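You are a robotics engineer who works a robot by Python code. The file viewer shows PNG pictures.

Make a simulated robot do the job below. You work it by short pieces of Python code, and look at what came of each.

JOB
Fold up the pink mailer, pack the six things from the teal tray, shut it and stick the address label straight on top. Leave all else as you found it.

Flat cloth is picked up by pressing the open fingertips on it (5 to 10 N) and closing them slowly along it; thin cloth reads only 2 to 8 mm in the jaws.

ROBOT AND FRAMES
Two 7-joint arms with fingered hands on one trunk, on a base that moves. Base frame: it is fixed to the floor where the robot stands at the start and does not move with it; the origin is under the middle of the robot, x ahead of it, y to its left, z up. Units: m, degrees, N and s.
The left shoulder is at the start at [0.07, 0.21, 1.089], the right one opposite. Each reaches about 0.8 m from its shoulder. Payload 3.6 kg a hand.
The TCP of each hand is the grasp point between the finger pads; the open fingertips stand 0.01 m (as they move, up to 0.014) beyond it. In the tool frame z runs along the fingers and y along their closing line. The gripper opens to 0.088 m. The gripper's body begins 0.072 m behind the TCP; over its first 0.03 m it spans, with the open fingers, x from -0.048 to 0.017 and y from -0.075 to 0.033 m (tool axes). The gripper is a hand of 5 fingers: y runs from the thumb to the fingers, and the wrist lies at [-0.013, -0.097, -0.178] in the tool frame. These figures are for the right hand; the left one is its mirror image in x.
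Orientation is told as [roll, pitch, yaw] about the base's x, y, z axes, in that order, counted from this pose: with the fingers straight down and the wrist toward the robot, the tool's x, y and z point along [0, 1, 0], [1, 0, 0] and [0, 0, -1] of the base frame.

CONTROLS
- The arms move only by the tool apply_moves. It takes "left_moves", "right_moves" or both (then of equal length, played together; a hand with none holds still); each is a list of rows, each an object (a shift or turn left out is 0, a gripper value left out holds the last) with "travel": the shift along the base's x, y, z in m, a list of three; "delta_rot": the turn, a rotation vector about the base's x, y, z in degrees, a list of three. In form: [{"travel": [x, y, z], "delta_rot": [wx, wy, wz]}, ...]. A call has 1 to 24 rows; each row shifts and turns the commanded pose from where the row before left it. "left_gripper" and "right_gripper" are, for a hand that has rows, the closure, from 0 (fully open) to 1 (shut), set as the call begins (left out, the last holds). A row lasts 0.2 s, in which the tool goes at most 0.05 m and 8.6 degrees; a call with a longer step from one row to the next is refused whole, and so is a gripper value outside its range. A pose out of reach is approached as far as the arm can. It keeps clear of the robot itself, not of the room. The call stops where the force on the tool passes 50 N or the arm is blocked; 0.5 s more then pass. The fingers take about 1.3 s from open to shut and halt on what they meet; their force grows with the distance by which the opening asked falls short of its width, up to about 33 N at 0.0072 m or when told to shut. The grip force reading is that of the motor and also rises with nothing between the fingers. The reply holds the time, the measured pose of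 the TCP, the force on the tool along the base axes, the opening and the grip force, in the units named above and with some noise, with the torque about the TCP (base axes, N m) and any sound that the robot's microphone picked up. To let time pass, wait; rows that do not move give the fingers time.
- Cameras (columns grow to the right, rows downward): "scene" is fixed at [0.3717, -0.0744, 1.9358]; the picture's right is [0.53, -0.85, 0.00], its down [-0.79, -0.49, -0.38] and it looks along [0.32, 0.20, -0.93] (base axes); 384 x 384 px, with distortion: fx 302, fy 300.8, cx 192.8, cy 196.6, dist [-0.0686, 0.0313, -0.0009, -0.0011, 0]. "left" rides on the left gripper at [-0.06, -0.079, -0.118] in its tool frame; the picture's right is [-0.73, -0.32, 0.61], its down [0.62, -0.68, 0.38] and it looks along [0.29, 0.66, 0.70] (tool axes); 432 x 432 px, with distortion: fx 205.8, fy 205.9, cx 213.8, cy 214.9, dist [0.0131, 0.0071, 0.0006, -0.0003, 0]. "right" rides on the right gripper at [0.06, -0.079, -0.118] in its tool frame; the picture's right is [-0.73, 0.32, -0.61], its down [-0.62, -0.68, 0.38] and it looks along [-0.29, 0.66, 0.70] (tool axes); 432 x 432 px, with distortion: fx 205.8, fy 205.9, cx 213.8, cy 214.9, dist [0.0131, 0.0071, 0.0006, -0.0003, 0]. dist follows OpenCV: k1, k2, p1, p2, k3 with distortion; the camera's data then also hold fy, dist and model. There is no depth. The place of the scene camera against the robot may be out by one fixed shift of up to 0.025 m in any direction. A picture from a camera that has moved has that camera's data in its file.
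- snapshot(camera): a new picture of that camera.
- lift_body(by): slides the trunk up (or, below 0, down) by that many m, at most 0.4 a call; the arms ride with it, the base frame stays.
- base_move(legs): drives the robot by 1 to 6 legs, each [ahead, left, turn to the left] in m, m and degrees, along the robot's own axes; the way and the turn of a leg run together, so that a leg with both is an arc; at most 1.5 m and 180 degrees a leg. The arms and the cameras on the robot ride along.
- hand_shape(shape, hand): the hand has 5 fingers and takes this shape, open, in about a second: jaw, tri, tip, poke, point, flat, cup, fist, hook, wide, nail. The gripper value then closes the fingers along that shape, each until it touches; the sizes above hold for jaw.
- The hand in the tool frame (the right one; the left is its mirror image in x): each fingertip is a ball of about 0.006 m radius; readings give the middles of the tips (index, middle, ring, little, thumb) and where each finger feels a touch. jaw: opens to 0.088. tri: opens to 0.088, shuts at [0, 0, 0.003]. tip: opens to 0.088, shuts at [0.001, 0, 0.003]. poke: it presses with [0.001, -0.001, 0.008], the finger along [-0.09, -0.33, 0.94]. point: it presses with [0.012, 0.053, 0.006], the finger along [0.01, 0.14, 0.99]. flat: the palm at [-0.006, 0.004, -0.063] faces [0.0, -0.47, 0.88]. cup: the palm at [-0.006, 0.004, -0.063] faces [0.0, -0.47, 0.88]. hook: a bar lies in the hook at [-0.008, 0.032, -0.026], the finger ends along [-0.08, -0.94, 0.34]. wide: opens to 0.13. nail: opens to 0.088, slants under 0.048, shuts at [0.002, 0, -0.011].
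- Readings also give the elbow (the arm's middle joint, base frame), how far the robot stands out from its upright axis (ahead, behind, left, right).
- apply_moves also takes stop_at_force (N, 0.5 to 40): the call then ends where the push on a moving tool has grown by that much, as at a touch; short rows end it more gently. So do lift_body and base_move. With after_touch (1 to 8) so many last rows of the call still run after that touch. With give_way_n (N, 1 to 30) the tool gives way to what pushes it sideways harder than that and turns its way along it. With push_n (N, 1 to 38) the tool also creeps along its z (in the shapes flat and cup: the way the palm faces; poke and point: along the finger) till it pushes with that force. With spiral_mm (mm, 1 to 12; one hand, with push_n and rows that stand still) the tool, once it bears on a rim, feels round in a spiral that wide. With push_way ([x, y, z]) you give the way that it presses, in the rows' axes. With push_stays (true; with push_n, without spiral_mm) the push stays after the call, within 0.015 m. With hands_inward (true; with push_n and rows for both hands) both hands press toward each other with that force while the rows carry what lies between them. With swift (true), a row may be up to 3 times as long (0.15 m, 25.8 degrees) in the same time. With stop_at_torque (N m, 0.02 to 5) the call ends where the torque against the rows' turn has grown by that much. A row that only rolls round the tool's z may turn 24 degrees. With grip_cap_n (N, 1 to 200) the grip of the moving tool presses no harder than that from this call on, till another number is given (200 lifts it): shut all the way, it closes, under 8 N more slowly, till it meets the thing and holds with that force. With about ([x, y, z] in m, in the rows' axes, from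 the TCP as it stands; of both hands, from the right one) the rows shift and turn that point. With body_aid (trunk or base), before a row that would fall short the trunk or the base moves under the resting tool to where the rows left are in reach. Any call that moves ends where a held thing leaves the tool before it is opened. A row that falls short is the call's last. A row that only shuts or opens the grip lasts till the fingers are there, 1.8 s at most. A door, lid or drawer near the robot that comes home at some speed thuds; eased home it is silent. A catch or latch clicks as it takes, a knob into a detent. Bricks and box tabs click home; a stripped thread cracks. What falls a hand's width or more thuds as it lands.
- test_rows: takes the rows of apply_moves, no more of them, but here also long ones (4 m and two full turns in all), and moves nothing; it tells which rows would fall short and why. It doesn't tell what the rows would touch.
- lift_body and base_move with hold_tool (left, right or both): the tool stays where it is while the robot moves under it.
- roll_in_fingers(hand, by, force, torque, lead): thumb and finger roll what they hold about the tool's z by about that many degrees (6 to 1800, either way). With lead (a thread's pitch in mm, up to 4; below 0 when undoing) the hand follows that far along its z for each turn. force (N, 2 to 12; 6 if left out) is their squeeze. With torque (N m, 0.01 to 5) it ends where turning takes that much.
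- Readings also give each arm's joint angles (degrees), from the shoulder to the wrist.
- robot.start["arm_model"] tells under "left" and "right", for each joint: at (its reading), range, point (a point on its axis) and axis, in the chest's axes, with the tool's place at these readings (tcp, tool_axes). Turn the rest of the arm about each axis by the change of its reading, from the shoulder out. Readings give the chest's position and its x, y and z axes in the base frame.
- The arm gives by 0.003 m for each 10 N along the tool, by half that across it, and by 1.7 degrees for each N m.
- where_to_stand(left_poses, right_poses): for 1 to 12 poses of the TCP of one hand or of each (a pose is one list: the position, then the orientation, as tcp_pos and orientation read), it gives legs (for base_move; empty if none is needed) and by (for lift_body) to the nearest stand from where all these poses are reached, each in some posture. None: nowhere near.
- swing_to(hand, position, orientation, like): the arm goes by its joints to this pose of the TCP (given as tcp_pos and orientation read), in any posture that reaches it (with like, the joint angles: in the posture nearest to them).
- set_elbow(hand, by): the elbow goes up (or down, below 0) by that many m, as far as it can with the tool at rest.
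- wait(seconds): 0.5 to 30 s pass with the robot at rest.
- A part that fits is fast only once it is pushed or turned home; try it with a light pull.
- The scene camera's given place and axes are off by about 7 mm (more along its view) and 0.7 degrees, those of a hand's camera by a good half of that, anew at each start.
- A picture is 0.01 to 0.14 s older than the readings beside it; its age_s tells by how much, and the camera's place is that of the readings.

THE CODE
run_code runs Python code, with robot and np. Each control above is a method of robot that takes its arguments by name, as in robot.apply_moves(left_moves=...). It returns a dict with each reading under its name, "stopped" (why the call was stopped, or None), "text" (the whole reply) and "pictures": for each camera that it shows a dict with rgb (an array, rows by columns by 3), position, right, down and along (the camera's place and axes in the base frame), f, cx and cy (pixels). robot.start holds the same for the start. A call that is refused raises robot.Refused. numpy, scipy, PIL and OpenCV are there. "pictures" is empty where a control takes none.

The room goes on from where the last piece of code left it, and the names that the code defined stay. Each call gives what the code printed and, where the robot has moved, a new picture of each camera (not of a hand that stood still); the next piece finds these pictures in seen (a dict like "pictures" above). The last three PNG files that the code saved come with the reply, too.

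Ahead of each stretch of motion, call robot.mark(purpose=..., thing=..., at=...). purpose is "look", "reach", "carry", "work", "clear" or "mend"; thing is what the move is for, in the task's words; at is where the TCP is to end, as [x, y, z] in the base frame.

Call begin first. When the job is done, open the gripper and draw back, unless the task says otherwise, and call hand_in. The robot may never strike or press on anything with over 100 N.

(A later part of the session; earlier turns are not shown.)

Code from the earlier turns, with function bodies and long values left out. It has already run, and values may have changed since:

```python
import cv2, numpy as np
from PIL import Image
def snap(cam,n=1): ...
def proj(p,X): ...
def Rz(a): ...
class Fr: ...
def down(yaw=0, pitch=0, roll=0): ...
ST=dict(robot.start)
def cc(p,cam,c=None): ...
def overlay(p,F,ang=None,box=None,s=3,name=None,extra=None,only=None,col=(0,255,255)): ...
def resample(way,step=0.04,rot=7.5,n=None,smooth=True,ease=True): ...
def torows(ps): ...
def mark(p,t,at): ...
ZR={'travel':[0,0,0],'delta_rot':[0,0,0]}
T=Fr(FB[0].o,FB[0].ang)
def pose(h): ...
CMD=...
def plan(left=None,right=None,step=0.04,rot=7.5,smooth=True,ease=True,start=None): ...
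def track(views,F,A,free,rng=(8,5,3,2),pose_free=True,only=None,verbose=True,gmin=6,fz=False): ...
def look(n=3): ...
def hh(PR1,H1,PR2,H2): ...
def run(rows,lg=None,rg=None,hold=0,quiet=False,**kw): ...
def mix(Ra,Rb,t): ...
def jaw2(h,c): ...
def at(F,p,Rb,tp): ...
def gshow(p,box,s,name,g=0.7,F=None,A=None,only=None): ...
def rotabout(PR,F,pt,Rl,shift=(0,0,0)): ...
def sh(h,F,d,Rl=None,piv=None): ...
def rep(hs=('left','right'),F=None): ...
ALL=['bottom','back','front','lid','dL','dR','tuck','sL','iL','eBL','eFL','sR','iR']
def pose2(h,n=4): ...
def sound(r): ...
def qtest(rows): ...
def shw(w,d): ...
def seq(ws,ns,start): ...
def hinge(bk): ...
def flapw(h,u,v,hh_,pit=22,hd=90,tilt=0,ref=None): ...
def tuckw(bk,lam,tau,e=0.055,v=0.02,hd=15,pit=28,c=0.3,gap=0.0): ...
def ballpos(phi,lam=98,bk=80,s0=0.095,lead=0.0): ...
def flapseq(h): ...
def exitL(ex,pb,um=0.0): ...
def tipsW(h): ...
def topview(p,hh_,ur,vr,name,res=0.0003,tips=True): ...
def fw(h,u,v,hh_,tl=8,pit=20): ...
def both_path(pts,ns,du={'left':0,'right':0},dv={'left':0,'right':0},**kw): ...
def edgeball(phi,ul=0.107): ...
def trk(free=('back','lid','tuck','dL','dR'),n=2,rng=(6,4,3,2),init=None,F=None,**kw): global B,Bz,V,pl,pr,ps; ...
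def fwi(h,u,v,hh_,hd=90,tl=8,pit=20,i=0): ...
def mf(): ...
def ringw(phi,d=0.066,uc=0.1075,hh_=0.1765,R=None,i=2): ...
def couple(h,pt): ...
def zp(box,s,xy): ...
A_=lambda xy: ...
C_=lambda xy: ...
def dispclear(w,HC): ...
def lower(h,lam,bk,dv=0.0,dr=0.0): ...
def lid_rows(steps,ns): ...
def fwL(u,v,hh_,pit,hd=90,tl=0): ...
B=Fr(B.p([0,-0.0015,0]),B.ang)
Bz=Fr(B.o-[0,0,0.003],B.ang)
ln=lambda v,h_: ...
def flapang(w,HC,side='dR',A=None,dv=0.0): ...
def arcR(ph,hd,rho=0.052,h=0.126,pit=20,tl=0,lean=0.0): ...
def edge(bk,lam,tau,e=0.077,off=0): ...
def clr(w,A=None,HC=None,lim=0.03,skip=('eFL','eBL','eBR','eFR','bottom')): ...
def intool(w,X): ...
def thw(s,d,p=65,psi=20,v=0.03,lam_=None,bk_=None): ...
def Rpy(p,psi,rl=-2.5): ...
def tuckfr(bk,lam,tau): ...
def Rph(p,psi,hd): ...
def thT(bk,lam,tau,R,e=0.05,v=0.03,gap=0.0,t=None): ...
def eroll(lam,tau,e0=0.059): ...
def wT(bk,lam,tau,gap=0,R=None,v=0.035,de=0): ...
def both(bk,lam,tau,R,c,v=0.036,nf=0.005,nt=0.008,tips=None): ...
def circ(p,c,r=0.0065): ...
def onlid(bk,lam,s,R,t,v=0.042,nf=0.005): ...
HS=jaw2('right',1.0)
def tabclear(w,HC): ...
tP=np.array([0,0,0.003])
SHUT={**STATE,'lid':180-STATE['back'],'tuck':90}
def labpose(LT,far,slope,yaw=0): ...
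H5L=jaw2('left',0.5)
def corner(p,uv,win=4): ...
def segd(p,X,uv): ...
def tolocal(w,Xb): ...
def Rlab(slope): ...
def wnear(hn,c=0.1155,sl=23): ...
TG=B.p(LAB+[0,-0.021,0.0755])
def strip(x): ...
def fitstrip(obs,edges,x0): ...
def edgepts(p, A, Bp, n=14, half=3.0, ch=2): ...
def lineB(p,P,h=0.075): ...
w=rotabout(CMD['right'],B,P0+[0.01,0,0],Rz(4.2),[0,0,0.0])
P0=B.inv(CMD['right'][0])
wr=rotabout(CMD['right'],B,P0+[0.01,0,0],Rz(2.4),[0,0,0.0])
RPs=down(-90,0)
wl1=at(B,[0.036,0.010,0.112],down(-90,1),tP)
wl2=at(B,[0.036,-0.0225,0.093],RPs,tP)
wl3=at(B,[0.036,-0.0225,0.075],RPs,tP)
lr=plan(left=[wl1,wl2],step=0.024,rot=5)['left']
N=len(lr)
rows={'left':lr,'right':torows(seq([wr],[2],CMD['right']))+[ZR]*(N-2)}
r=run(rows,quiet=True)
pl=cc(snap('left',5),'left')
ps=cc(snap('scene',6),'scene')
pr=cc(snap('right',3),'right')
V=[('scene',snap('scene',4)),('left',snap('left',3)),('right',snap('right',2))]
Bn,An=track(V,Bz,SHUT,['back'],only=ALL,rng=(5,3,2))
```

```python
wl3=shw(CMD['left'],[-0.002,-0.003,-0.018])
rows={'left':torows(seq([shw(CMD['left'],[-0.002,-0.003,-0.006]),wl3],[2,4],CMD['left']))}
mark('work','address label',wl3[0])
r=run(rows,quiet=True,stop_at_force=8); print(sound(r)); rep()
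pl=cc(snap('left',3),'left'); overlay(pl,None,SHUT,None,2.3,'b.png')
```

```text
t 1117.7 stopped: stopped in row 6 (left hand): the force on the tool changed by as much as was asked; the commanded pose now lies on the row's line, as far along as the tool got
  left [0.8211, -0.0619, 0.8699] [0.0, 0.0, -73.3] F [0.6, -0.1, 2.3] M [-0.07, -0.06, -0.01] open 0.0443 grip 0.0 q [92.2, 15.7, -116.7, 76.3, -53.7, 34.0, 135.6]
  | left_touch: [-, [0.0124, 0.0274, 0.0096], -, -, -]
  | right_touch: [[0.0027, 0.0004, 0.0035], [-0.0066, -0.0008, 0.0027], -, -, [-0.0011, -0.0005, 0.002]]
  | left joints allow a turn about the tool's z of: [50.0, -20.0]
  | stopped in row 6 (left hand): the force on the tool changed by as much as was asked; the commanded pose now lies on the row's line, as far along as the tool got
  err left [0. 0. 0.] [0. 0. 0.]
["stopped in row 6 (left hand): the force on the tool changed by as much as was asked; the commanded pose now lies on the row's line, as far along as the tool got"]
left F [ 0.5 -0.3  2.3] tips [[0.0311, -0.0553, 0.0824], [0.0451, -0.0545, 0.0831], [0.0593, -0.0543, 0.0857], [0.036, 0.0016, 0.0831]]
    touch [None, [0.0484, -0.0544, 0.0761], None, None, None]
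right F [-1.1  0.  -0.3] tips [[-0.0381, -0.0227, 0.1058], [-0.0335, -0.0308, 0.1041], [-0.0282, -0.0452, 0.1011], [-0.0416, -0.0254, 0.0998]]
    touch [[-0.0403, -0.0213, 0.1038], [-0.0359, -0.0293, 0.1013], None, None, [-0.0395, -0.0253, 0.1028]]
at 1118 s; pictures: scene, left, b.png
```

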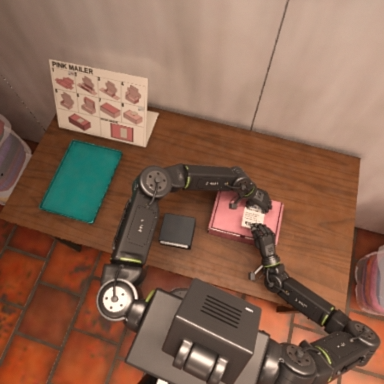

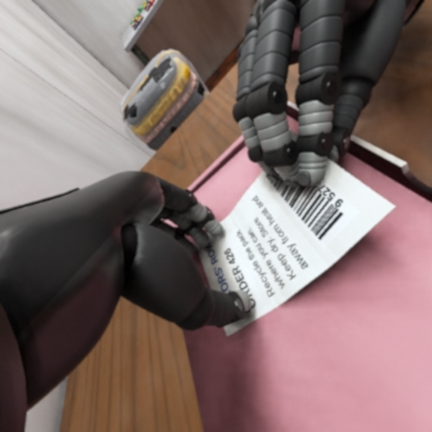

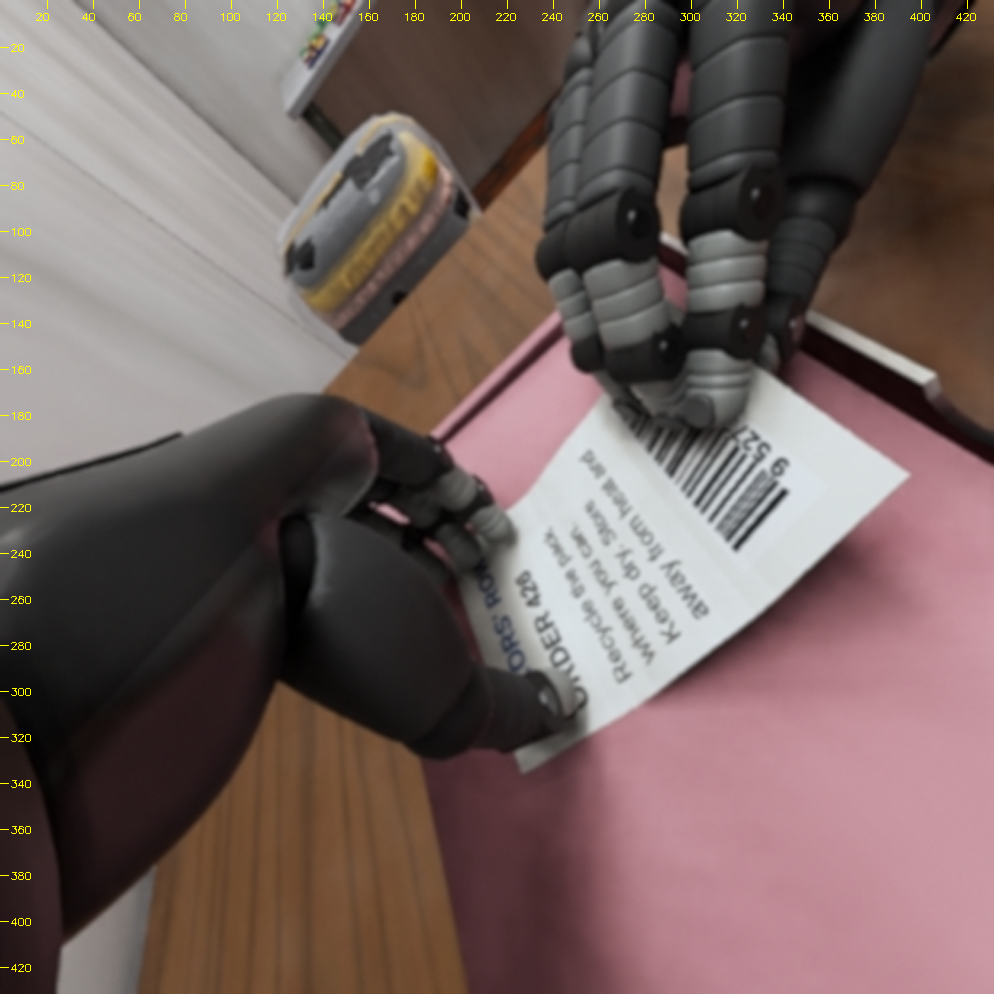

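```python
pl=cc(snap('left',4),'left')
c=topview(pl,0.0758,(-0.10,0.11),(-0.135,0.135),'a.png',0.00028,False)
def eB(p,A,Bq,ch=2,half=4,h=0.0758):
    a=proj(p,B.p([A[0],A[1],h])); b=proj(p,B.p([Bq[0],Bq[1],h])); return lineB(p,edgepts(p,a,b,ch=ch,half=half),h)
V=[('scene',snap('scene',4)),('left',snap('left',2)),('right',snap('right',2))]
Bn,An=track(V,Bn,SHUT,['back'],only=ALL,rng=(4,3,2)); print(B.inv(Bn.o).round(4),Bn.ang-B.ang)
```

```text
track [0.0086 0.186 ] 0.6 {'back': 83.5} med 0.51 [166, 15, 93]
[ 0.0004 -0.0028 -0.003 ] 0.36506595425298727
at 1118 s; pictures: a.png
```

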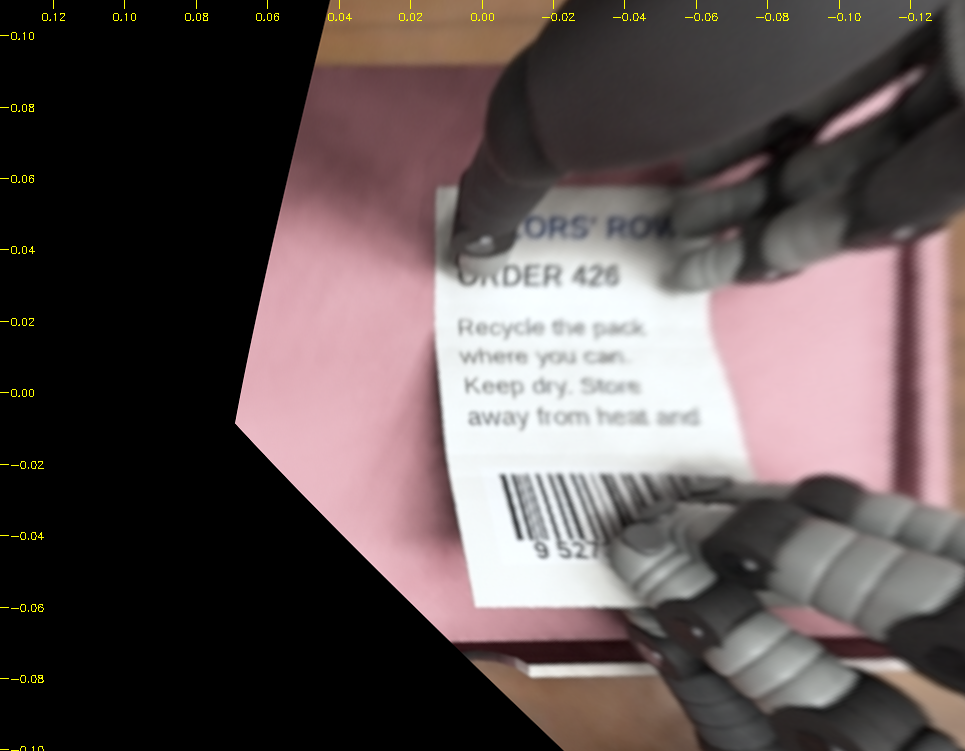

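```python
w=shw(CMD['left'],[0,0,-0.003])
mark('work','address label',w[0])
r=run({'left':torows(seq([w],[2],CMD['left']))},hold=2,quiet=True); print(sound(r)); rep(('left',)); mf()
CMD['right']=pose('right')
w1=sh('right',B,[-0.040,-0.024,0.013]); w2=sh('right',B,[-0.075,-0.075,0.055]); w2=(w2[0],mix(w2[1],B.r(down(40,50)),0.5))
H8=jaw2('right',0.78)
print([min(list(clr(w,SHUT,H8,0.1).values())) for w in resample([CMD['right'],w1,w2],0.012,5)],[tabclear(w,H8) for w in (w1,w2)])
rows={'right':[ZR]+plan(right=[w1,w2],step=0.018,rot=5)['right']}; print(qtest(rows))
```

```text
[]
left F [0.1 0.5 7. ] tips [[0.0312, -0.0563, 0.0828], [0.0446, -0.0546, 0.0833], [0.0594, -0.0552, 0.0862], [0.035, 0.0014, 0.0827]]
    touch [None, [0.0466, -0.0536, 0.0755], None, None, [0.0315, 0.0038, 0.0762]]
left mean F [ 0.04 -0.14  7.47]
right mean F [ 1.73 -1.82 -0.82]
[(6.3, 't0'), (7.2, 't0'), (9.5, 't0'), (12.5, 't'), (14.5, 't0'), (19.2, 't0'), (26.1, 't0'), (34.0, 't0'), (42.3, 't0'), (50.8, 't0'), (59.1, 't0'), (67.3, 't0'), (71.3, 't0')] [(54, 'wrist'), (128, 'wrist')]
every row is in reach
at 1119 s; pictures: scene
```

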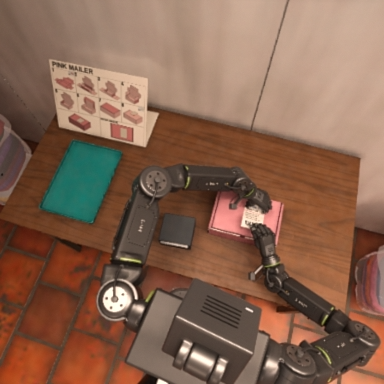

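```python
mark('clear','address label',w2[0])
r=run(rows,rg=0.78,quiet=True); print(sound(r)); rep()
pl=cc(snap('left',4),'left'); pr=cc(snap('right',3),'right')
c=topview(pl,0.0758,(-0.10,0.11),(-0.135,0.135),'a.png',0.00028,False); overlay(pl,None,SHUT,None,2.0,'b.png'); overlay(pr,None,SHUT,None,2.0,'c.png')
```

```text
[]
left F [-2.2 -0.1  8. ] tips [[0.0304, -0.0562, 0.0825], [0.0445, -0.0557, 0.0831], [0.0586, -0.0552, 0.0858], [0.0354, 0.0014, 0.0827]]
    touch [None, [0.0457, -0.0548, 0.0752], None, None, [0.0325, 0.0042, 0.0751]]
right F [-0.6 -0.8  0.3] tips [[-0.1108, -0.0917, 0.172], [-0.1021, -0.1012, 0.1689], [-0.0951, -0.1152, 0.1703], [-0.1218, -0.1031, 0.1447]]
    touch [None, None, None, None, None]
at 1123 s; pictures: scene, right, a.png, b.png, c.png
```

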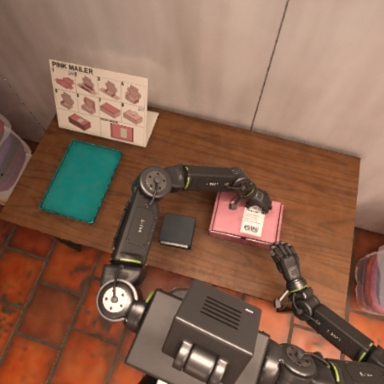

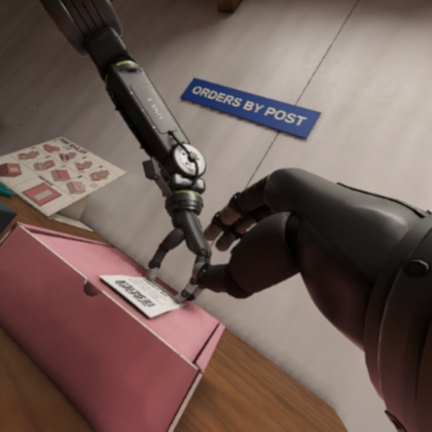

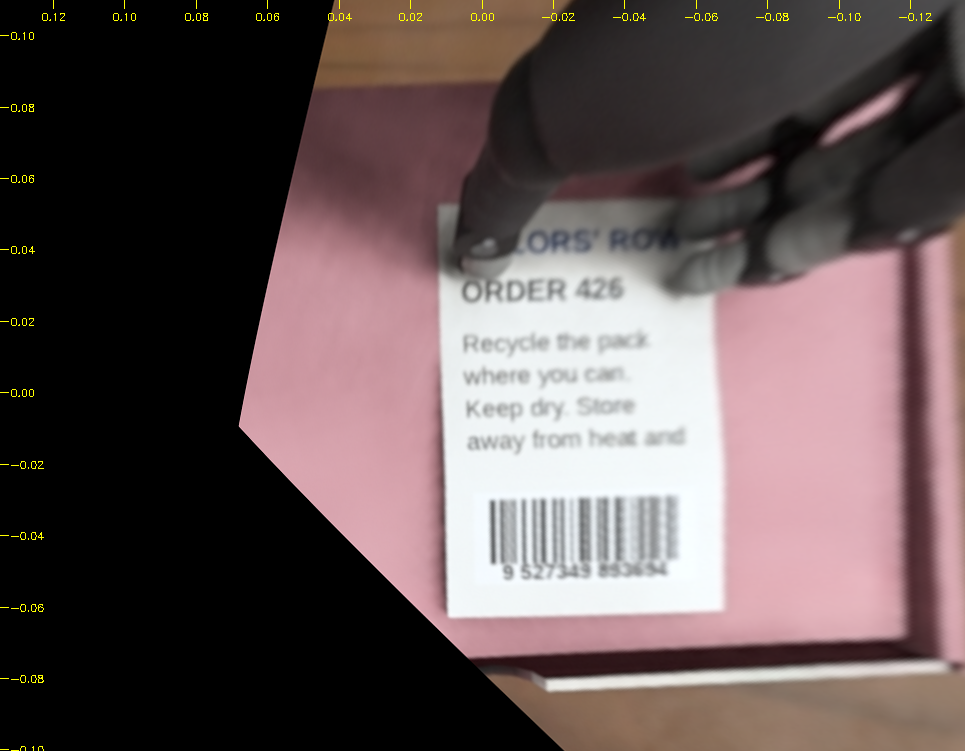

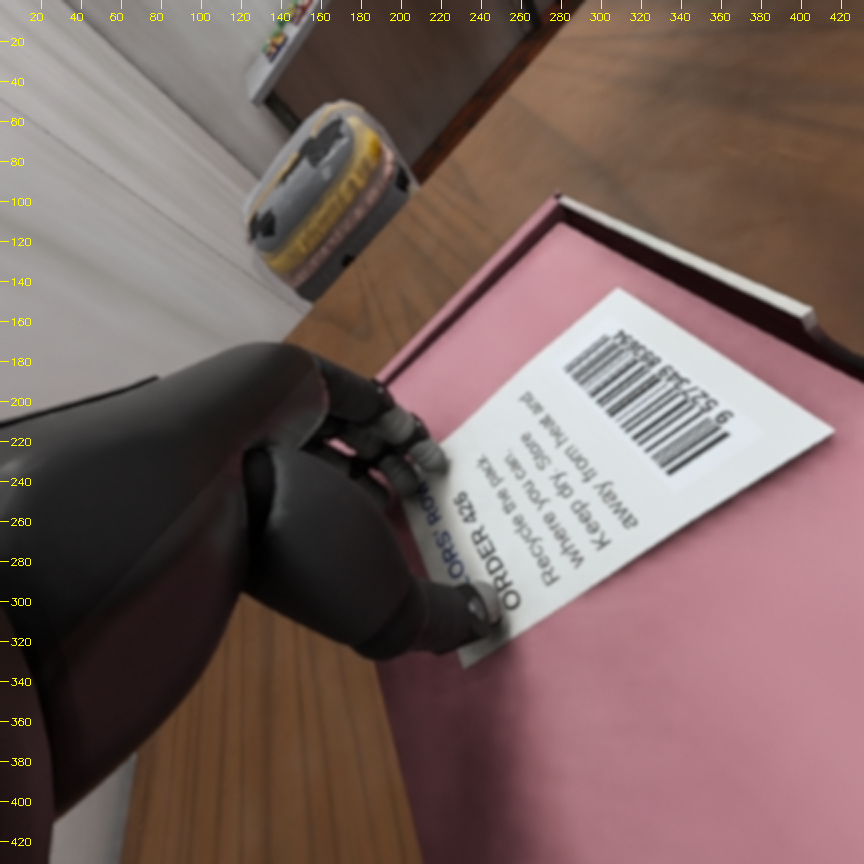

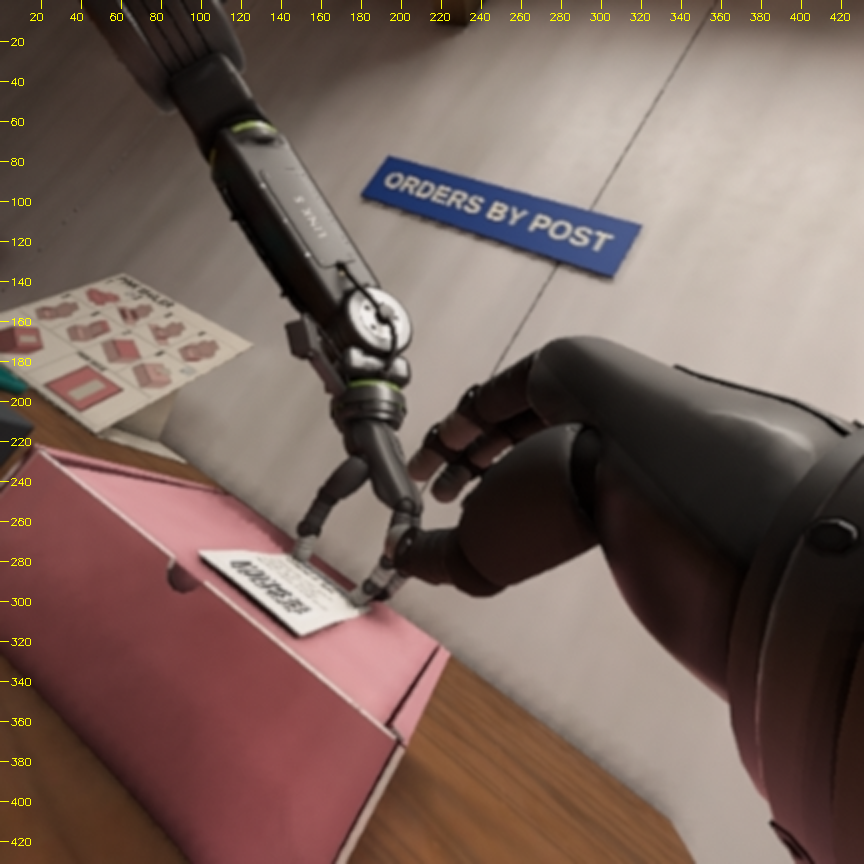

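```python
base=CMD['left']; b0=B.inv(base[0]); print(b0)
def dab(u,dz,dv):
    tgt=shw(base,[u-b0[0],dv,dz]); a=CMD['left']
    up=shw(a,[-0.003,0,0.011]); over=shw(tgt,[0.003,0,0.012]); touch=shw(tgt,[0,0,0.005])
    return torows(seq([up,over,touch,tgt],[1,2,1,2],a)),tgt
for u,dz,dv in[(0.004,-0.0010,-0.001),(-0.024,-0.0016,-0.0017),(-0.050,-0.0022,-0.0024)]:
    rs,tgt=dab(u,dz,dv); print(hh(tgt,H5L,CMD['right'],H8))
    mark('work','address label',tgt[0])
    r=run({'left':rs},hold=2,quiet=True); print(sound(r)); rep(('left',)); print('mean',(B.R.T@np.array(ST['left_mean force'])).round(1))
    if r['bad'] or ST['left_mean force'][2]>18: break
pl=cc(snap('left',4),'left'); pr=cc(snap('right',3),'right')
c=topview(pl,0.0758,(-0.10,0.11),(-0.135,0.135),'a.png',0.00028,False); overlay(pr,None,SHUT,(60,220,260,400),4.5,'c.png')
```

```text
[ 0.0359 -0.027   0.0828]
(90, 'palm', 'f1')
[]
left F [-2.9  0.2  6.2] tips [[-0.0003, -0.0567, 0.0823], [0.014, -0.0553, 0.0832], [0.0279, -0.0557, 0.0856], [0.0047, 0.001, 0.0828]]
    touch [[-0.0044, -0.0582, 0.0754], [0.0161, -0.0545, 0.0767], None, None, [0.0016, 0.005, 0.076]]
mean [-1.3 -0.   5.7]
(67, 'palm', 'f1')
[]
left F [ 0.8 -0.1  6.1] tips [[-0.0295, -0.058, 0.0808], [-0.0151, -0.0582, 0.0812], [-0.0013, -0.057, 0.0842], [-0.0246, -0.0004, 0.0813]]
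    touch [[-0.0323, -0.0601, 0.0749], [-0.0123, -0.0565, 0.0742], None, None, [-0.0277, 0.0022, 0.0739]]
mean [ 1.  -0.9  5.2]
(47, 'palm', 'f0')
[]
left F [-0.9 -0.6  3. ] tips [[-0.0552, -0.0567, 0.0794], [-0.0408, -0.0569, 0.0797], [-0.027, -0.0557, 0.0827], [-0.05, 0.0001, 0.0792]]
    touch [None, [-0.0384, -0.0546, 0.0722], None, None, None]
mean [ 0.6 -0.3  2.5]
at 1129 s; pictures: scene, left, a.png, c.png
```

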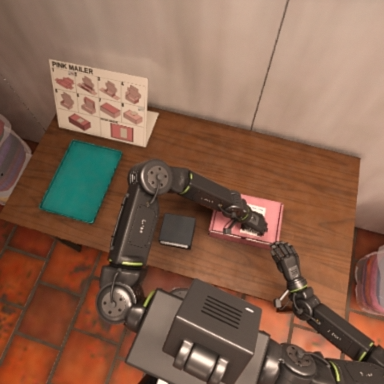

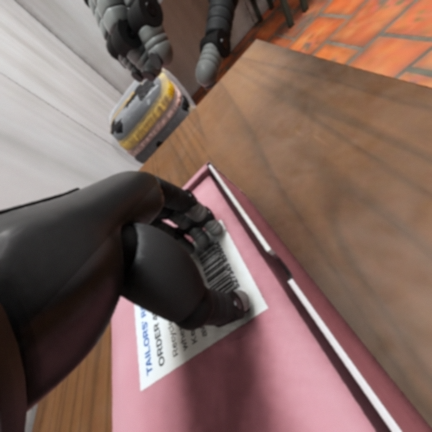

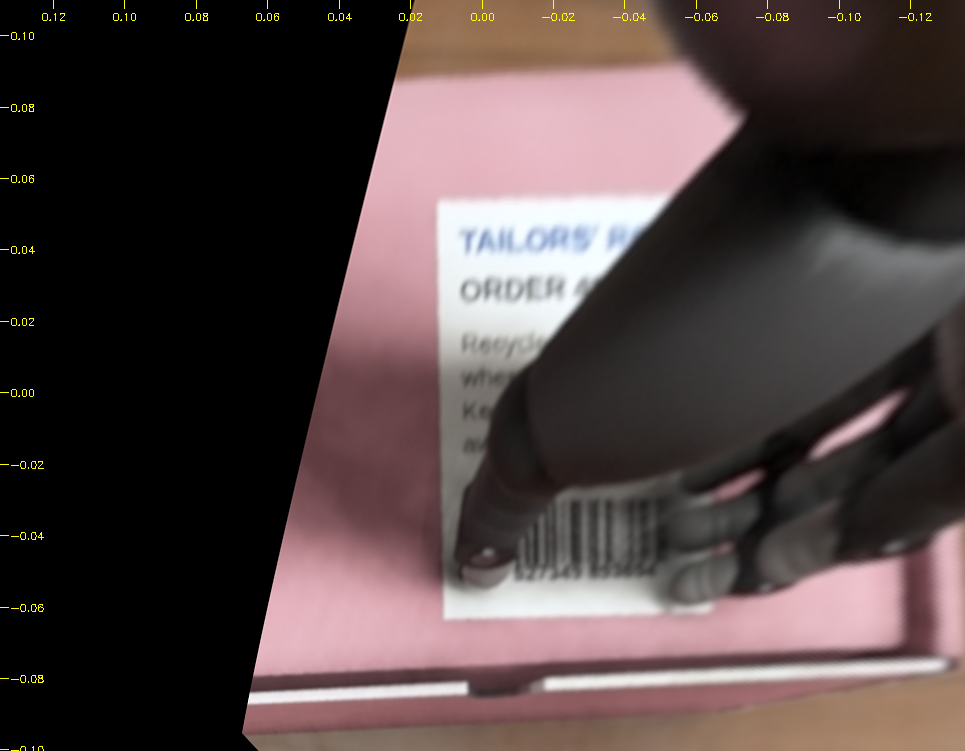

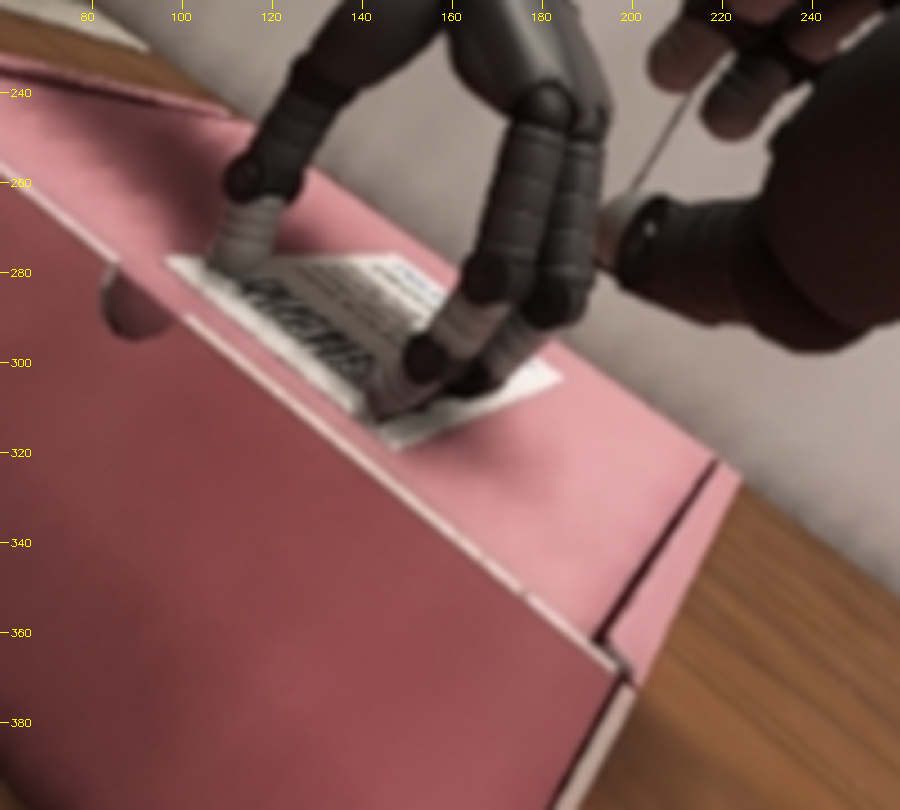

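```python
w=shw(CMD['left'],[0,0,-0.0025])
mark('work','address label',w[0])
r=run({'left':torows(seq([w],[1],CMD['left']))},hold=3,quiet=True); print(sound(r)); rep(('left',)); print('mean',(B.R.T@np.array(ST['left_mean force'])).round(1))
l1=shw(CMD['left'],[0,0.003,0.030]); l2=at(B,[-0.03,0.10,0.20],down(-80,15),tP); l3=at(B,[-0.04,0.20,0.235],down(-70,22),tP)
r1=sh('right',B,[-0.01,-0.07,0.05])
rows=plan(left=[l1,l2,l3],right=[r1],step=0.035,rot=6); print(len(rows['left']),qtest(rows))
```

```text
[]
left F [-1.6  1.6 11.6] tips [[-0.0555, -0.0572, 0.0805], [-0.0416, -0.0556, 0.0806], [-0.0273, -0.0561, 0.0838], [-0.0507, -0.0, 0.081]]
    touch [[-0.0589, -0.0588, 0.0735], [-0.0397, -0.0544, 0.0754], None, None, [-0.0541, 0.0041, 0.0737]]
mean [-1.   0.5 11.1]
10 every row is in reach
at 1130 s; pictures: scene
```

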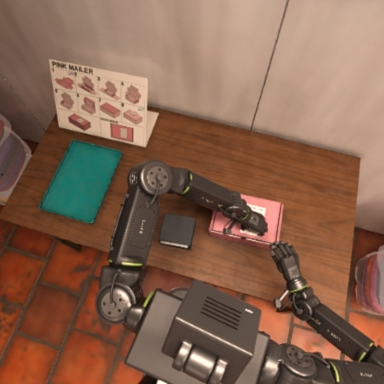

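```python
l1=shw(CMD['left'],[0.004,0.012,0.040])
mark('clear','address label',l1[0])
r=run({'left':torows(seq([shw(CMD['left'],[0,0,0.010]),l1],[1,2],CMD['left']))},quiet=True); print(sound(r)); rep(('left',))
pl=cc(snap('left',4),'left'); pr=cc(snap('right',4),'right')
overlay(pl,None,SHUT,None,2.2,'a.png'); overlay(pr,None,SHUT,(60,220,260,400),4.5,'c.png')
```

```text
[]
left F [0.5 0.5 0.8] tips [[-0.0502, -0.0434, 0.1151], [-0.037, -0.044, 0.1158], [-0.022, -0.0423, 0.1184], [-0.0454, 0.0137, 0.1159]]
    touch [None, None, None, None, None]
at 1131 s; pictures: scene, left, a.png, c.png
```

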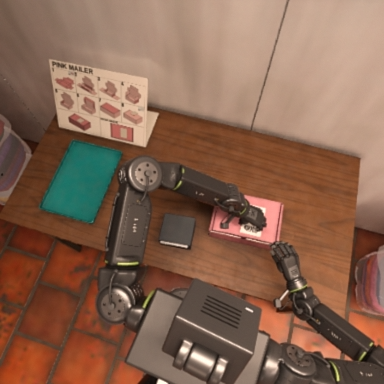

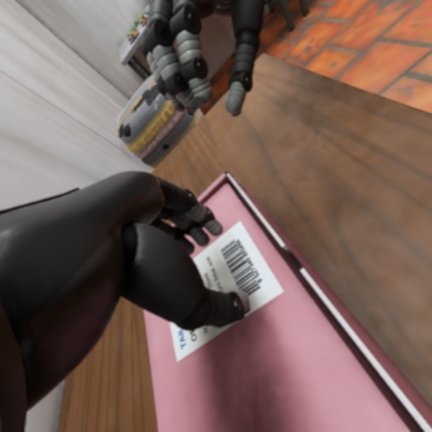

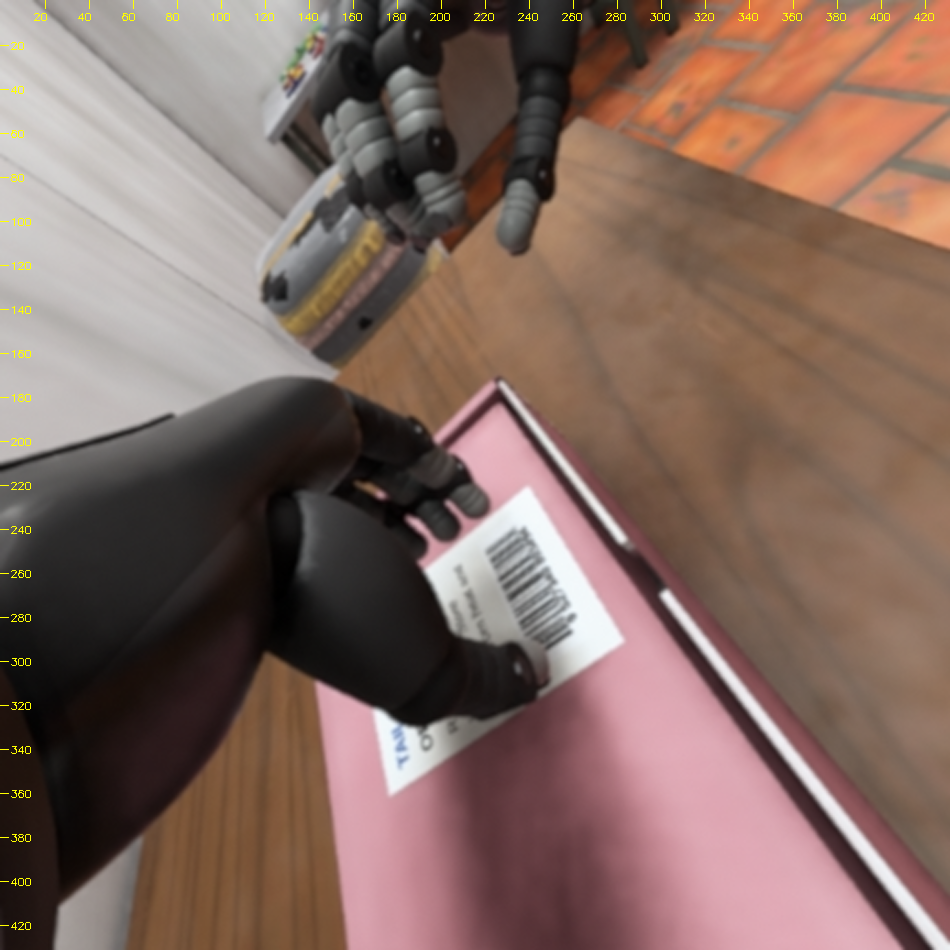

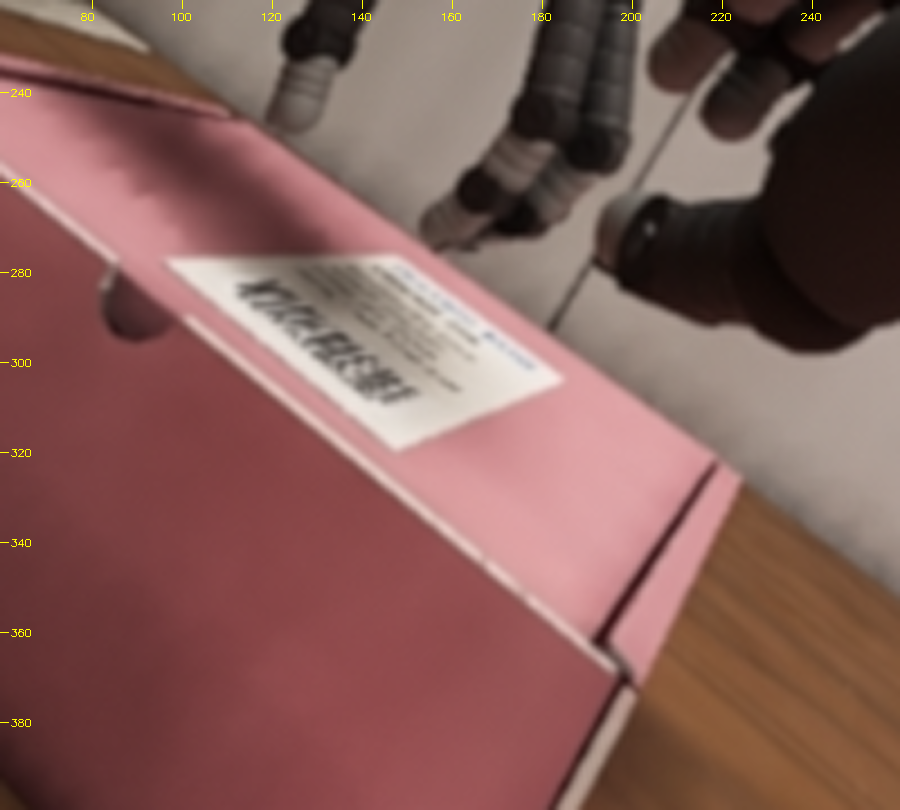

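```python
l2=at(B,[-0.04,0.11,0.195],down(-80,12),tP); l3=at(B,[-0.04,0.20,0.235],down(-72,20),tP)
r1=sh('right',B,[-0.005,-0.075,0.055])
rows=plan(left=[l2,l3],right=[r1],step=0.035,rot=6); t=qtest(rows); print(len(rows['left']),t); assert 'every row' in t
mark('clear','pink mailer',l3[0])
r=run(rows,lg=0,rg=0,quiet=True); print(sound(r)); rep()
V=look(6); pl=cc(V[1][1],'left'); pr=cc(V[2][1],'right'); ps=cc(V[0][1],'scene')
Bn,An=track(V,Bn,SHUT,['back','lid','front'],only=ALL,rng=(5,3,2))
B=Fr([Bn.o[0],Bn.o[1],B.o[2]],Bn.ang); Bz=Bn
gshow(ps,(195,175,300,265),9,'a.png',1.0); topview(pl,0.0745,(-0.11,0.11),(-0.15,0.15),'b.png',0.0003,False); overlay(pr,None,None,None,2,'c.png')
```

```text
9 every row is in reach
[]
left F [ 0.  -0.9 -0.2] tips [[-0.0305, 0.1578, 0.2501], [-0.0158, 0.1595, 0.2523], [-0.0025, 0.1636, 0.2552], [-0.0557, 0.2466, 0.2204]]
    touch [None, None, None, None, None]
right F [ 0.1 -0.1 -0.4] tips [[-0.0978, -0.1576, 0.2578], [-0.0872, -0.1679, 0.2555], [-0.0811, -0.1794, 0.2578], [-0.1412, -0.1873, 0.1722]]
    touch [None, None, None, None, None]
track [0.0128 0.1846] 1.9 {'back': 88.3, 'lid': 93.6, 'front': 86.4} med 0.56 [193, 132, 120]
at 1142 s; pictures: scene, right, left, a.png, b.png, c.png
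```

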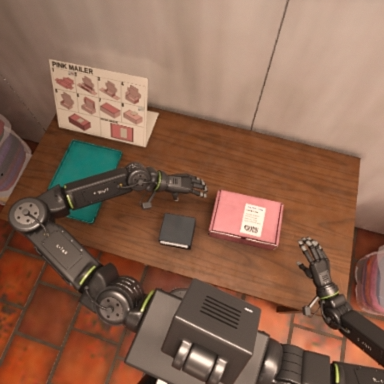

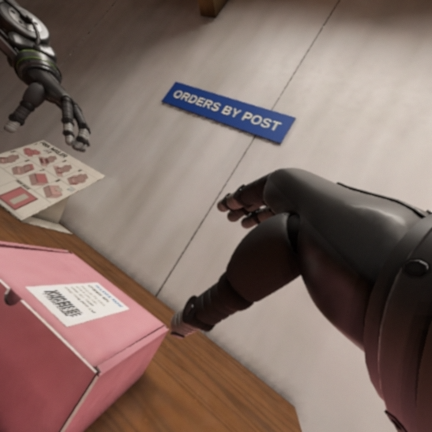

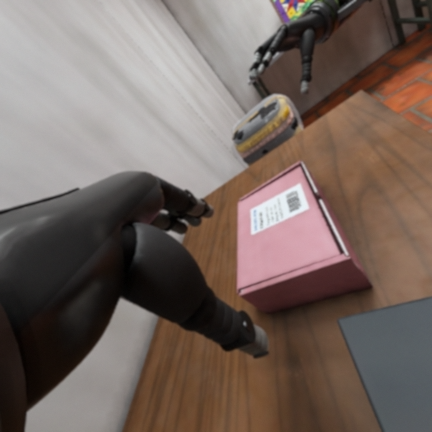

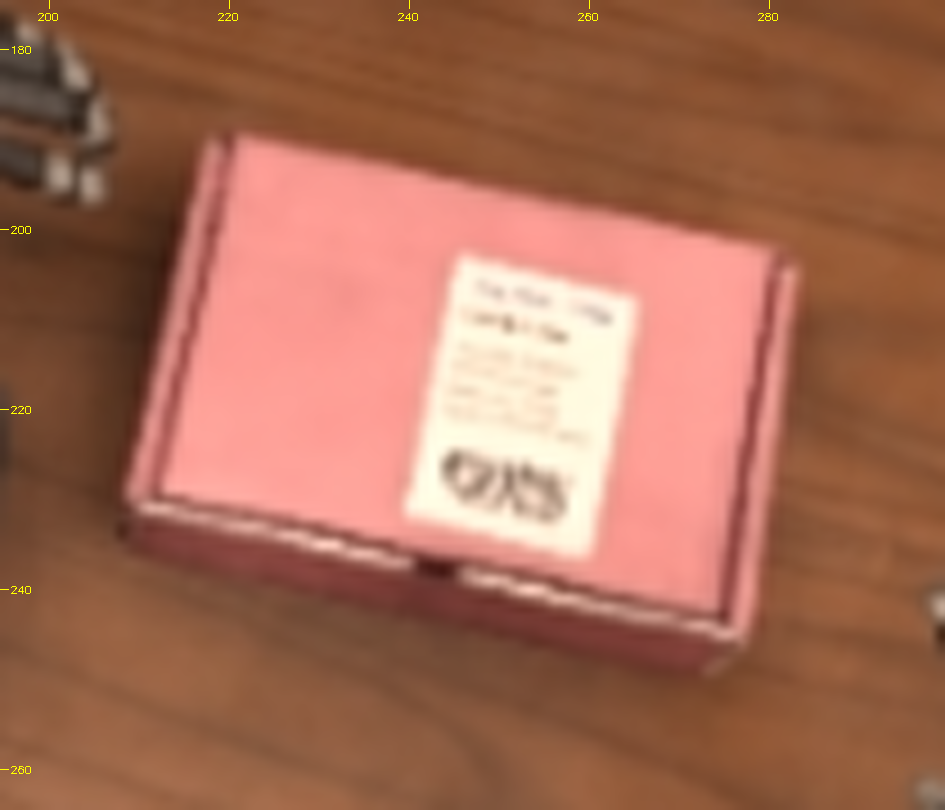

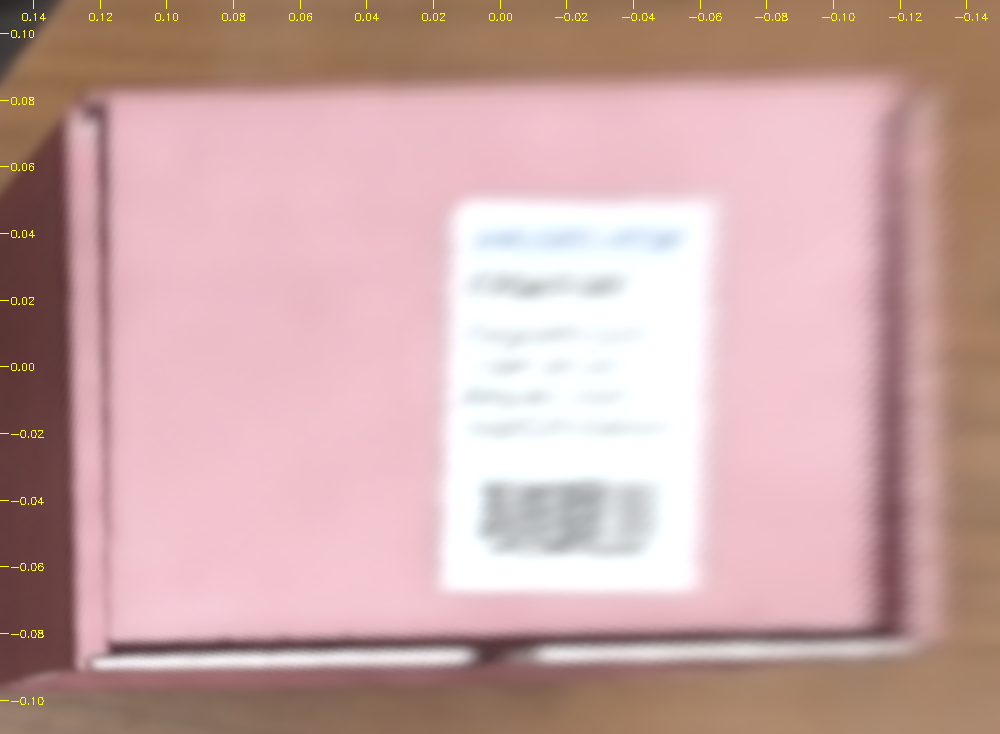

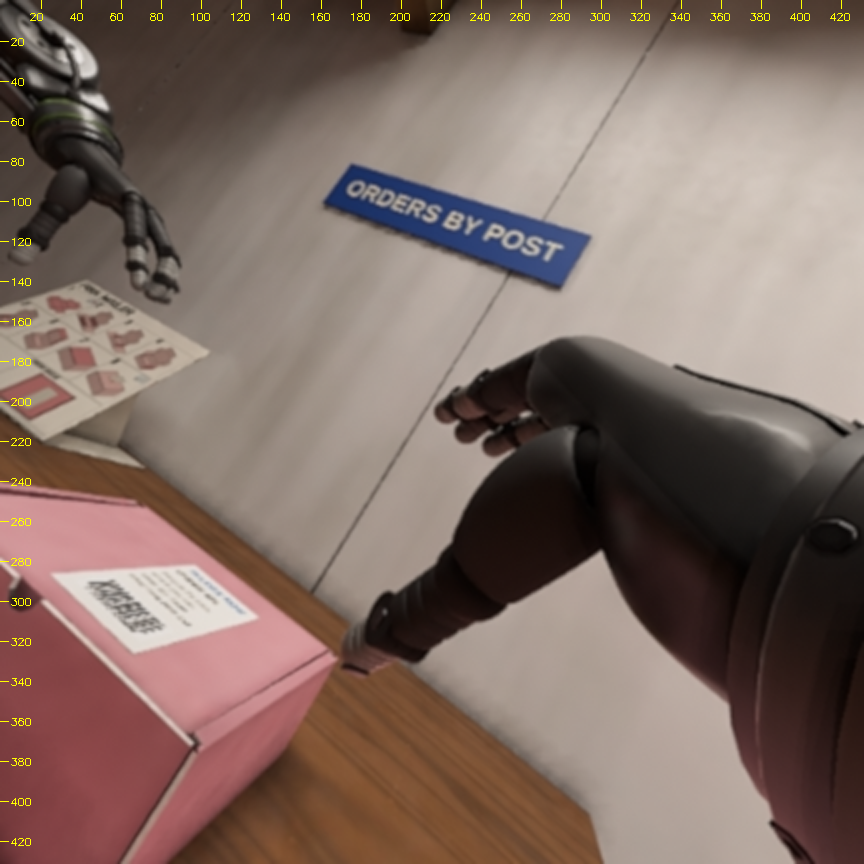

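```python
ps=cc(snap('scene',10),'scene')
def eS(A,Bq,ch=2,half=2.5,h=0.0745):
    a=proj(ps,B.p([A[0],A[1],h])); b=proj(ps,B.p([Bq[0],Bq[1],h])); return lineB(ps,edgepts(ps,a,b,ch=ch,half=half,n=24),h)
c=[(0.05,0.015),(0.05,-0.064),(-0.067,-0.061),(-0.067,0.018)]
for i,nm in enumerate(['far','right','near','left']): print('label',nm,eS(c[i],c[(i+1)%4]))
print('lid back',eS((0.083,0.11),(0.083,-0.11),0)); print('lid right',eS((0.075,-0.115),(-0.07,-0.115),0,1.6)); print('lid left',eS((-0.07,0.115),(0.075,0.115),0,1.6)); print('lid front',eS((-0.079,-0.11),(-0.079,0.11),0,1.6))
p0=robot.start['pictures']['scene']['rgb']
Image.fromarray(np.hstack([cv2.resize(p0,None,fx=2,fy=2,interpolation=cv2.INTER_CUBIC),cv2.resize(ps['rgb'],None,fx=2,fy=2,interpolation=cv2.INTER_CUBIC)])).save('a.png')
print(ST['left_joint angles'], T.inv(np.array(ST['left_elbow'])), ST['left_opening'], ST['right_opening'])
```

```text
label far (array([ 0.0491, -0.0246]), np.float64(-0.92))
label right (array([-0.0094, -0.061 ]), np.float64(-0.82))
label near (array([-0.0686, -0.0215]), np.float64(-2.25))
label left (array([-0.0093,  0.0163]), np.float64(0.43))
lid back (array([ 0.0833, -0.0005]), np.float64(1.03))
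lid right (array([ 0.0011, -0.113 ]), np.float64(0.17))
lid left (array([0.0012, 0.1154]), np.float64(0.68))
lid front (array([-0.0791, -0.0005]), np.float64(0.91))
[118.2, 76.5, -123.8, 122.9, -52.1, 31.9, 136.2] [-0.2748  0.7369  0.4164] 0.082 0.0824
at 1147 s; pictures: a.png
```

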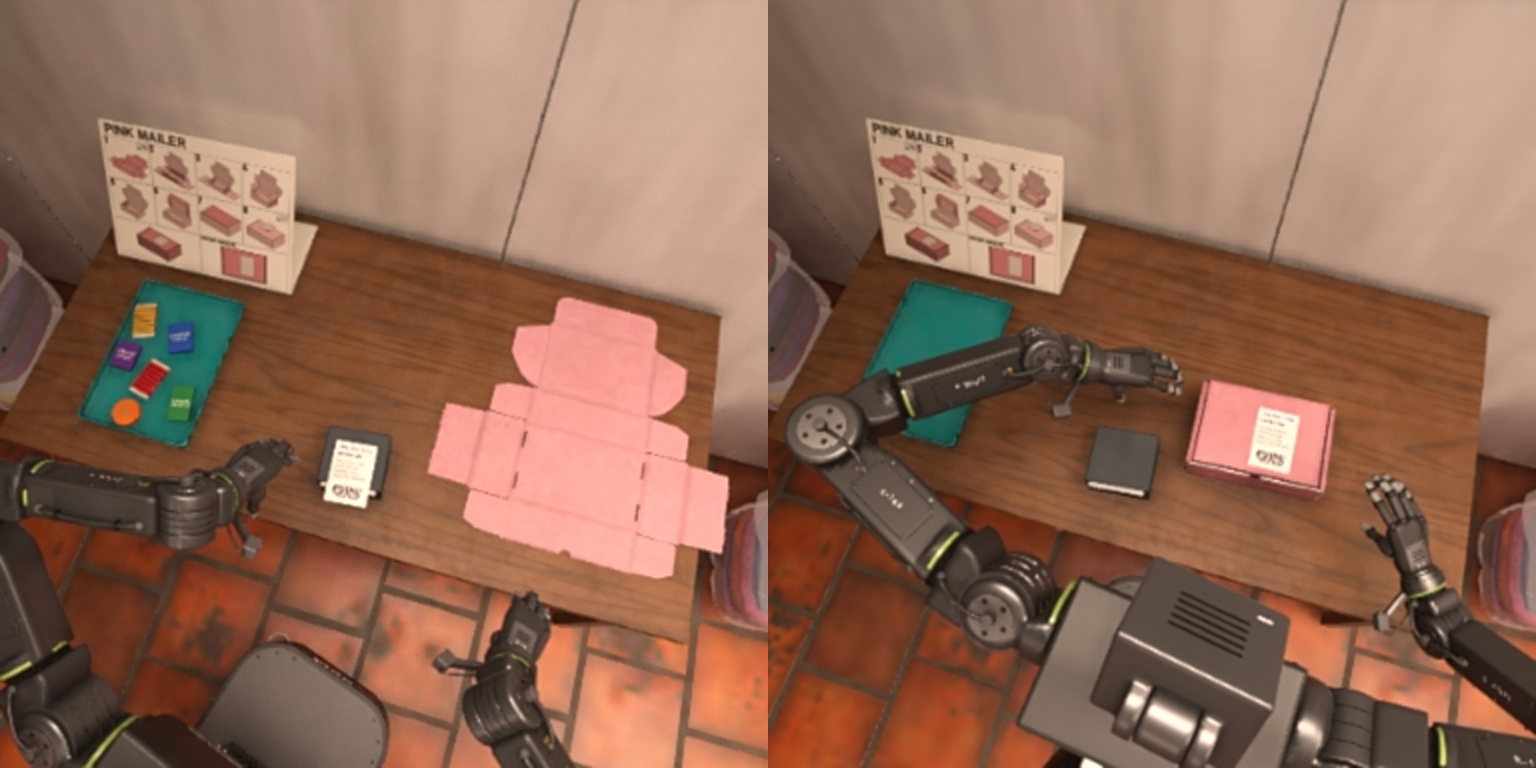

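Request:
hand_in()

```text
Handed in.
```

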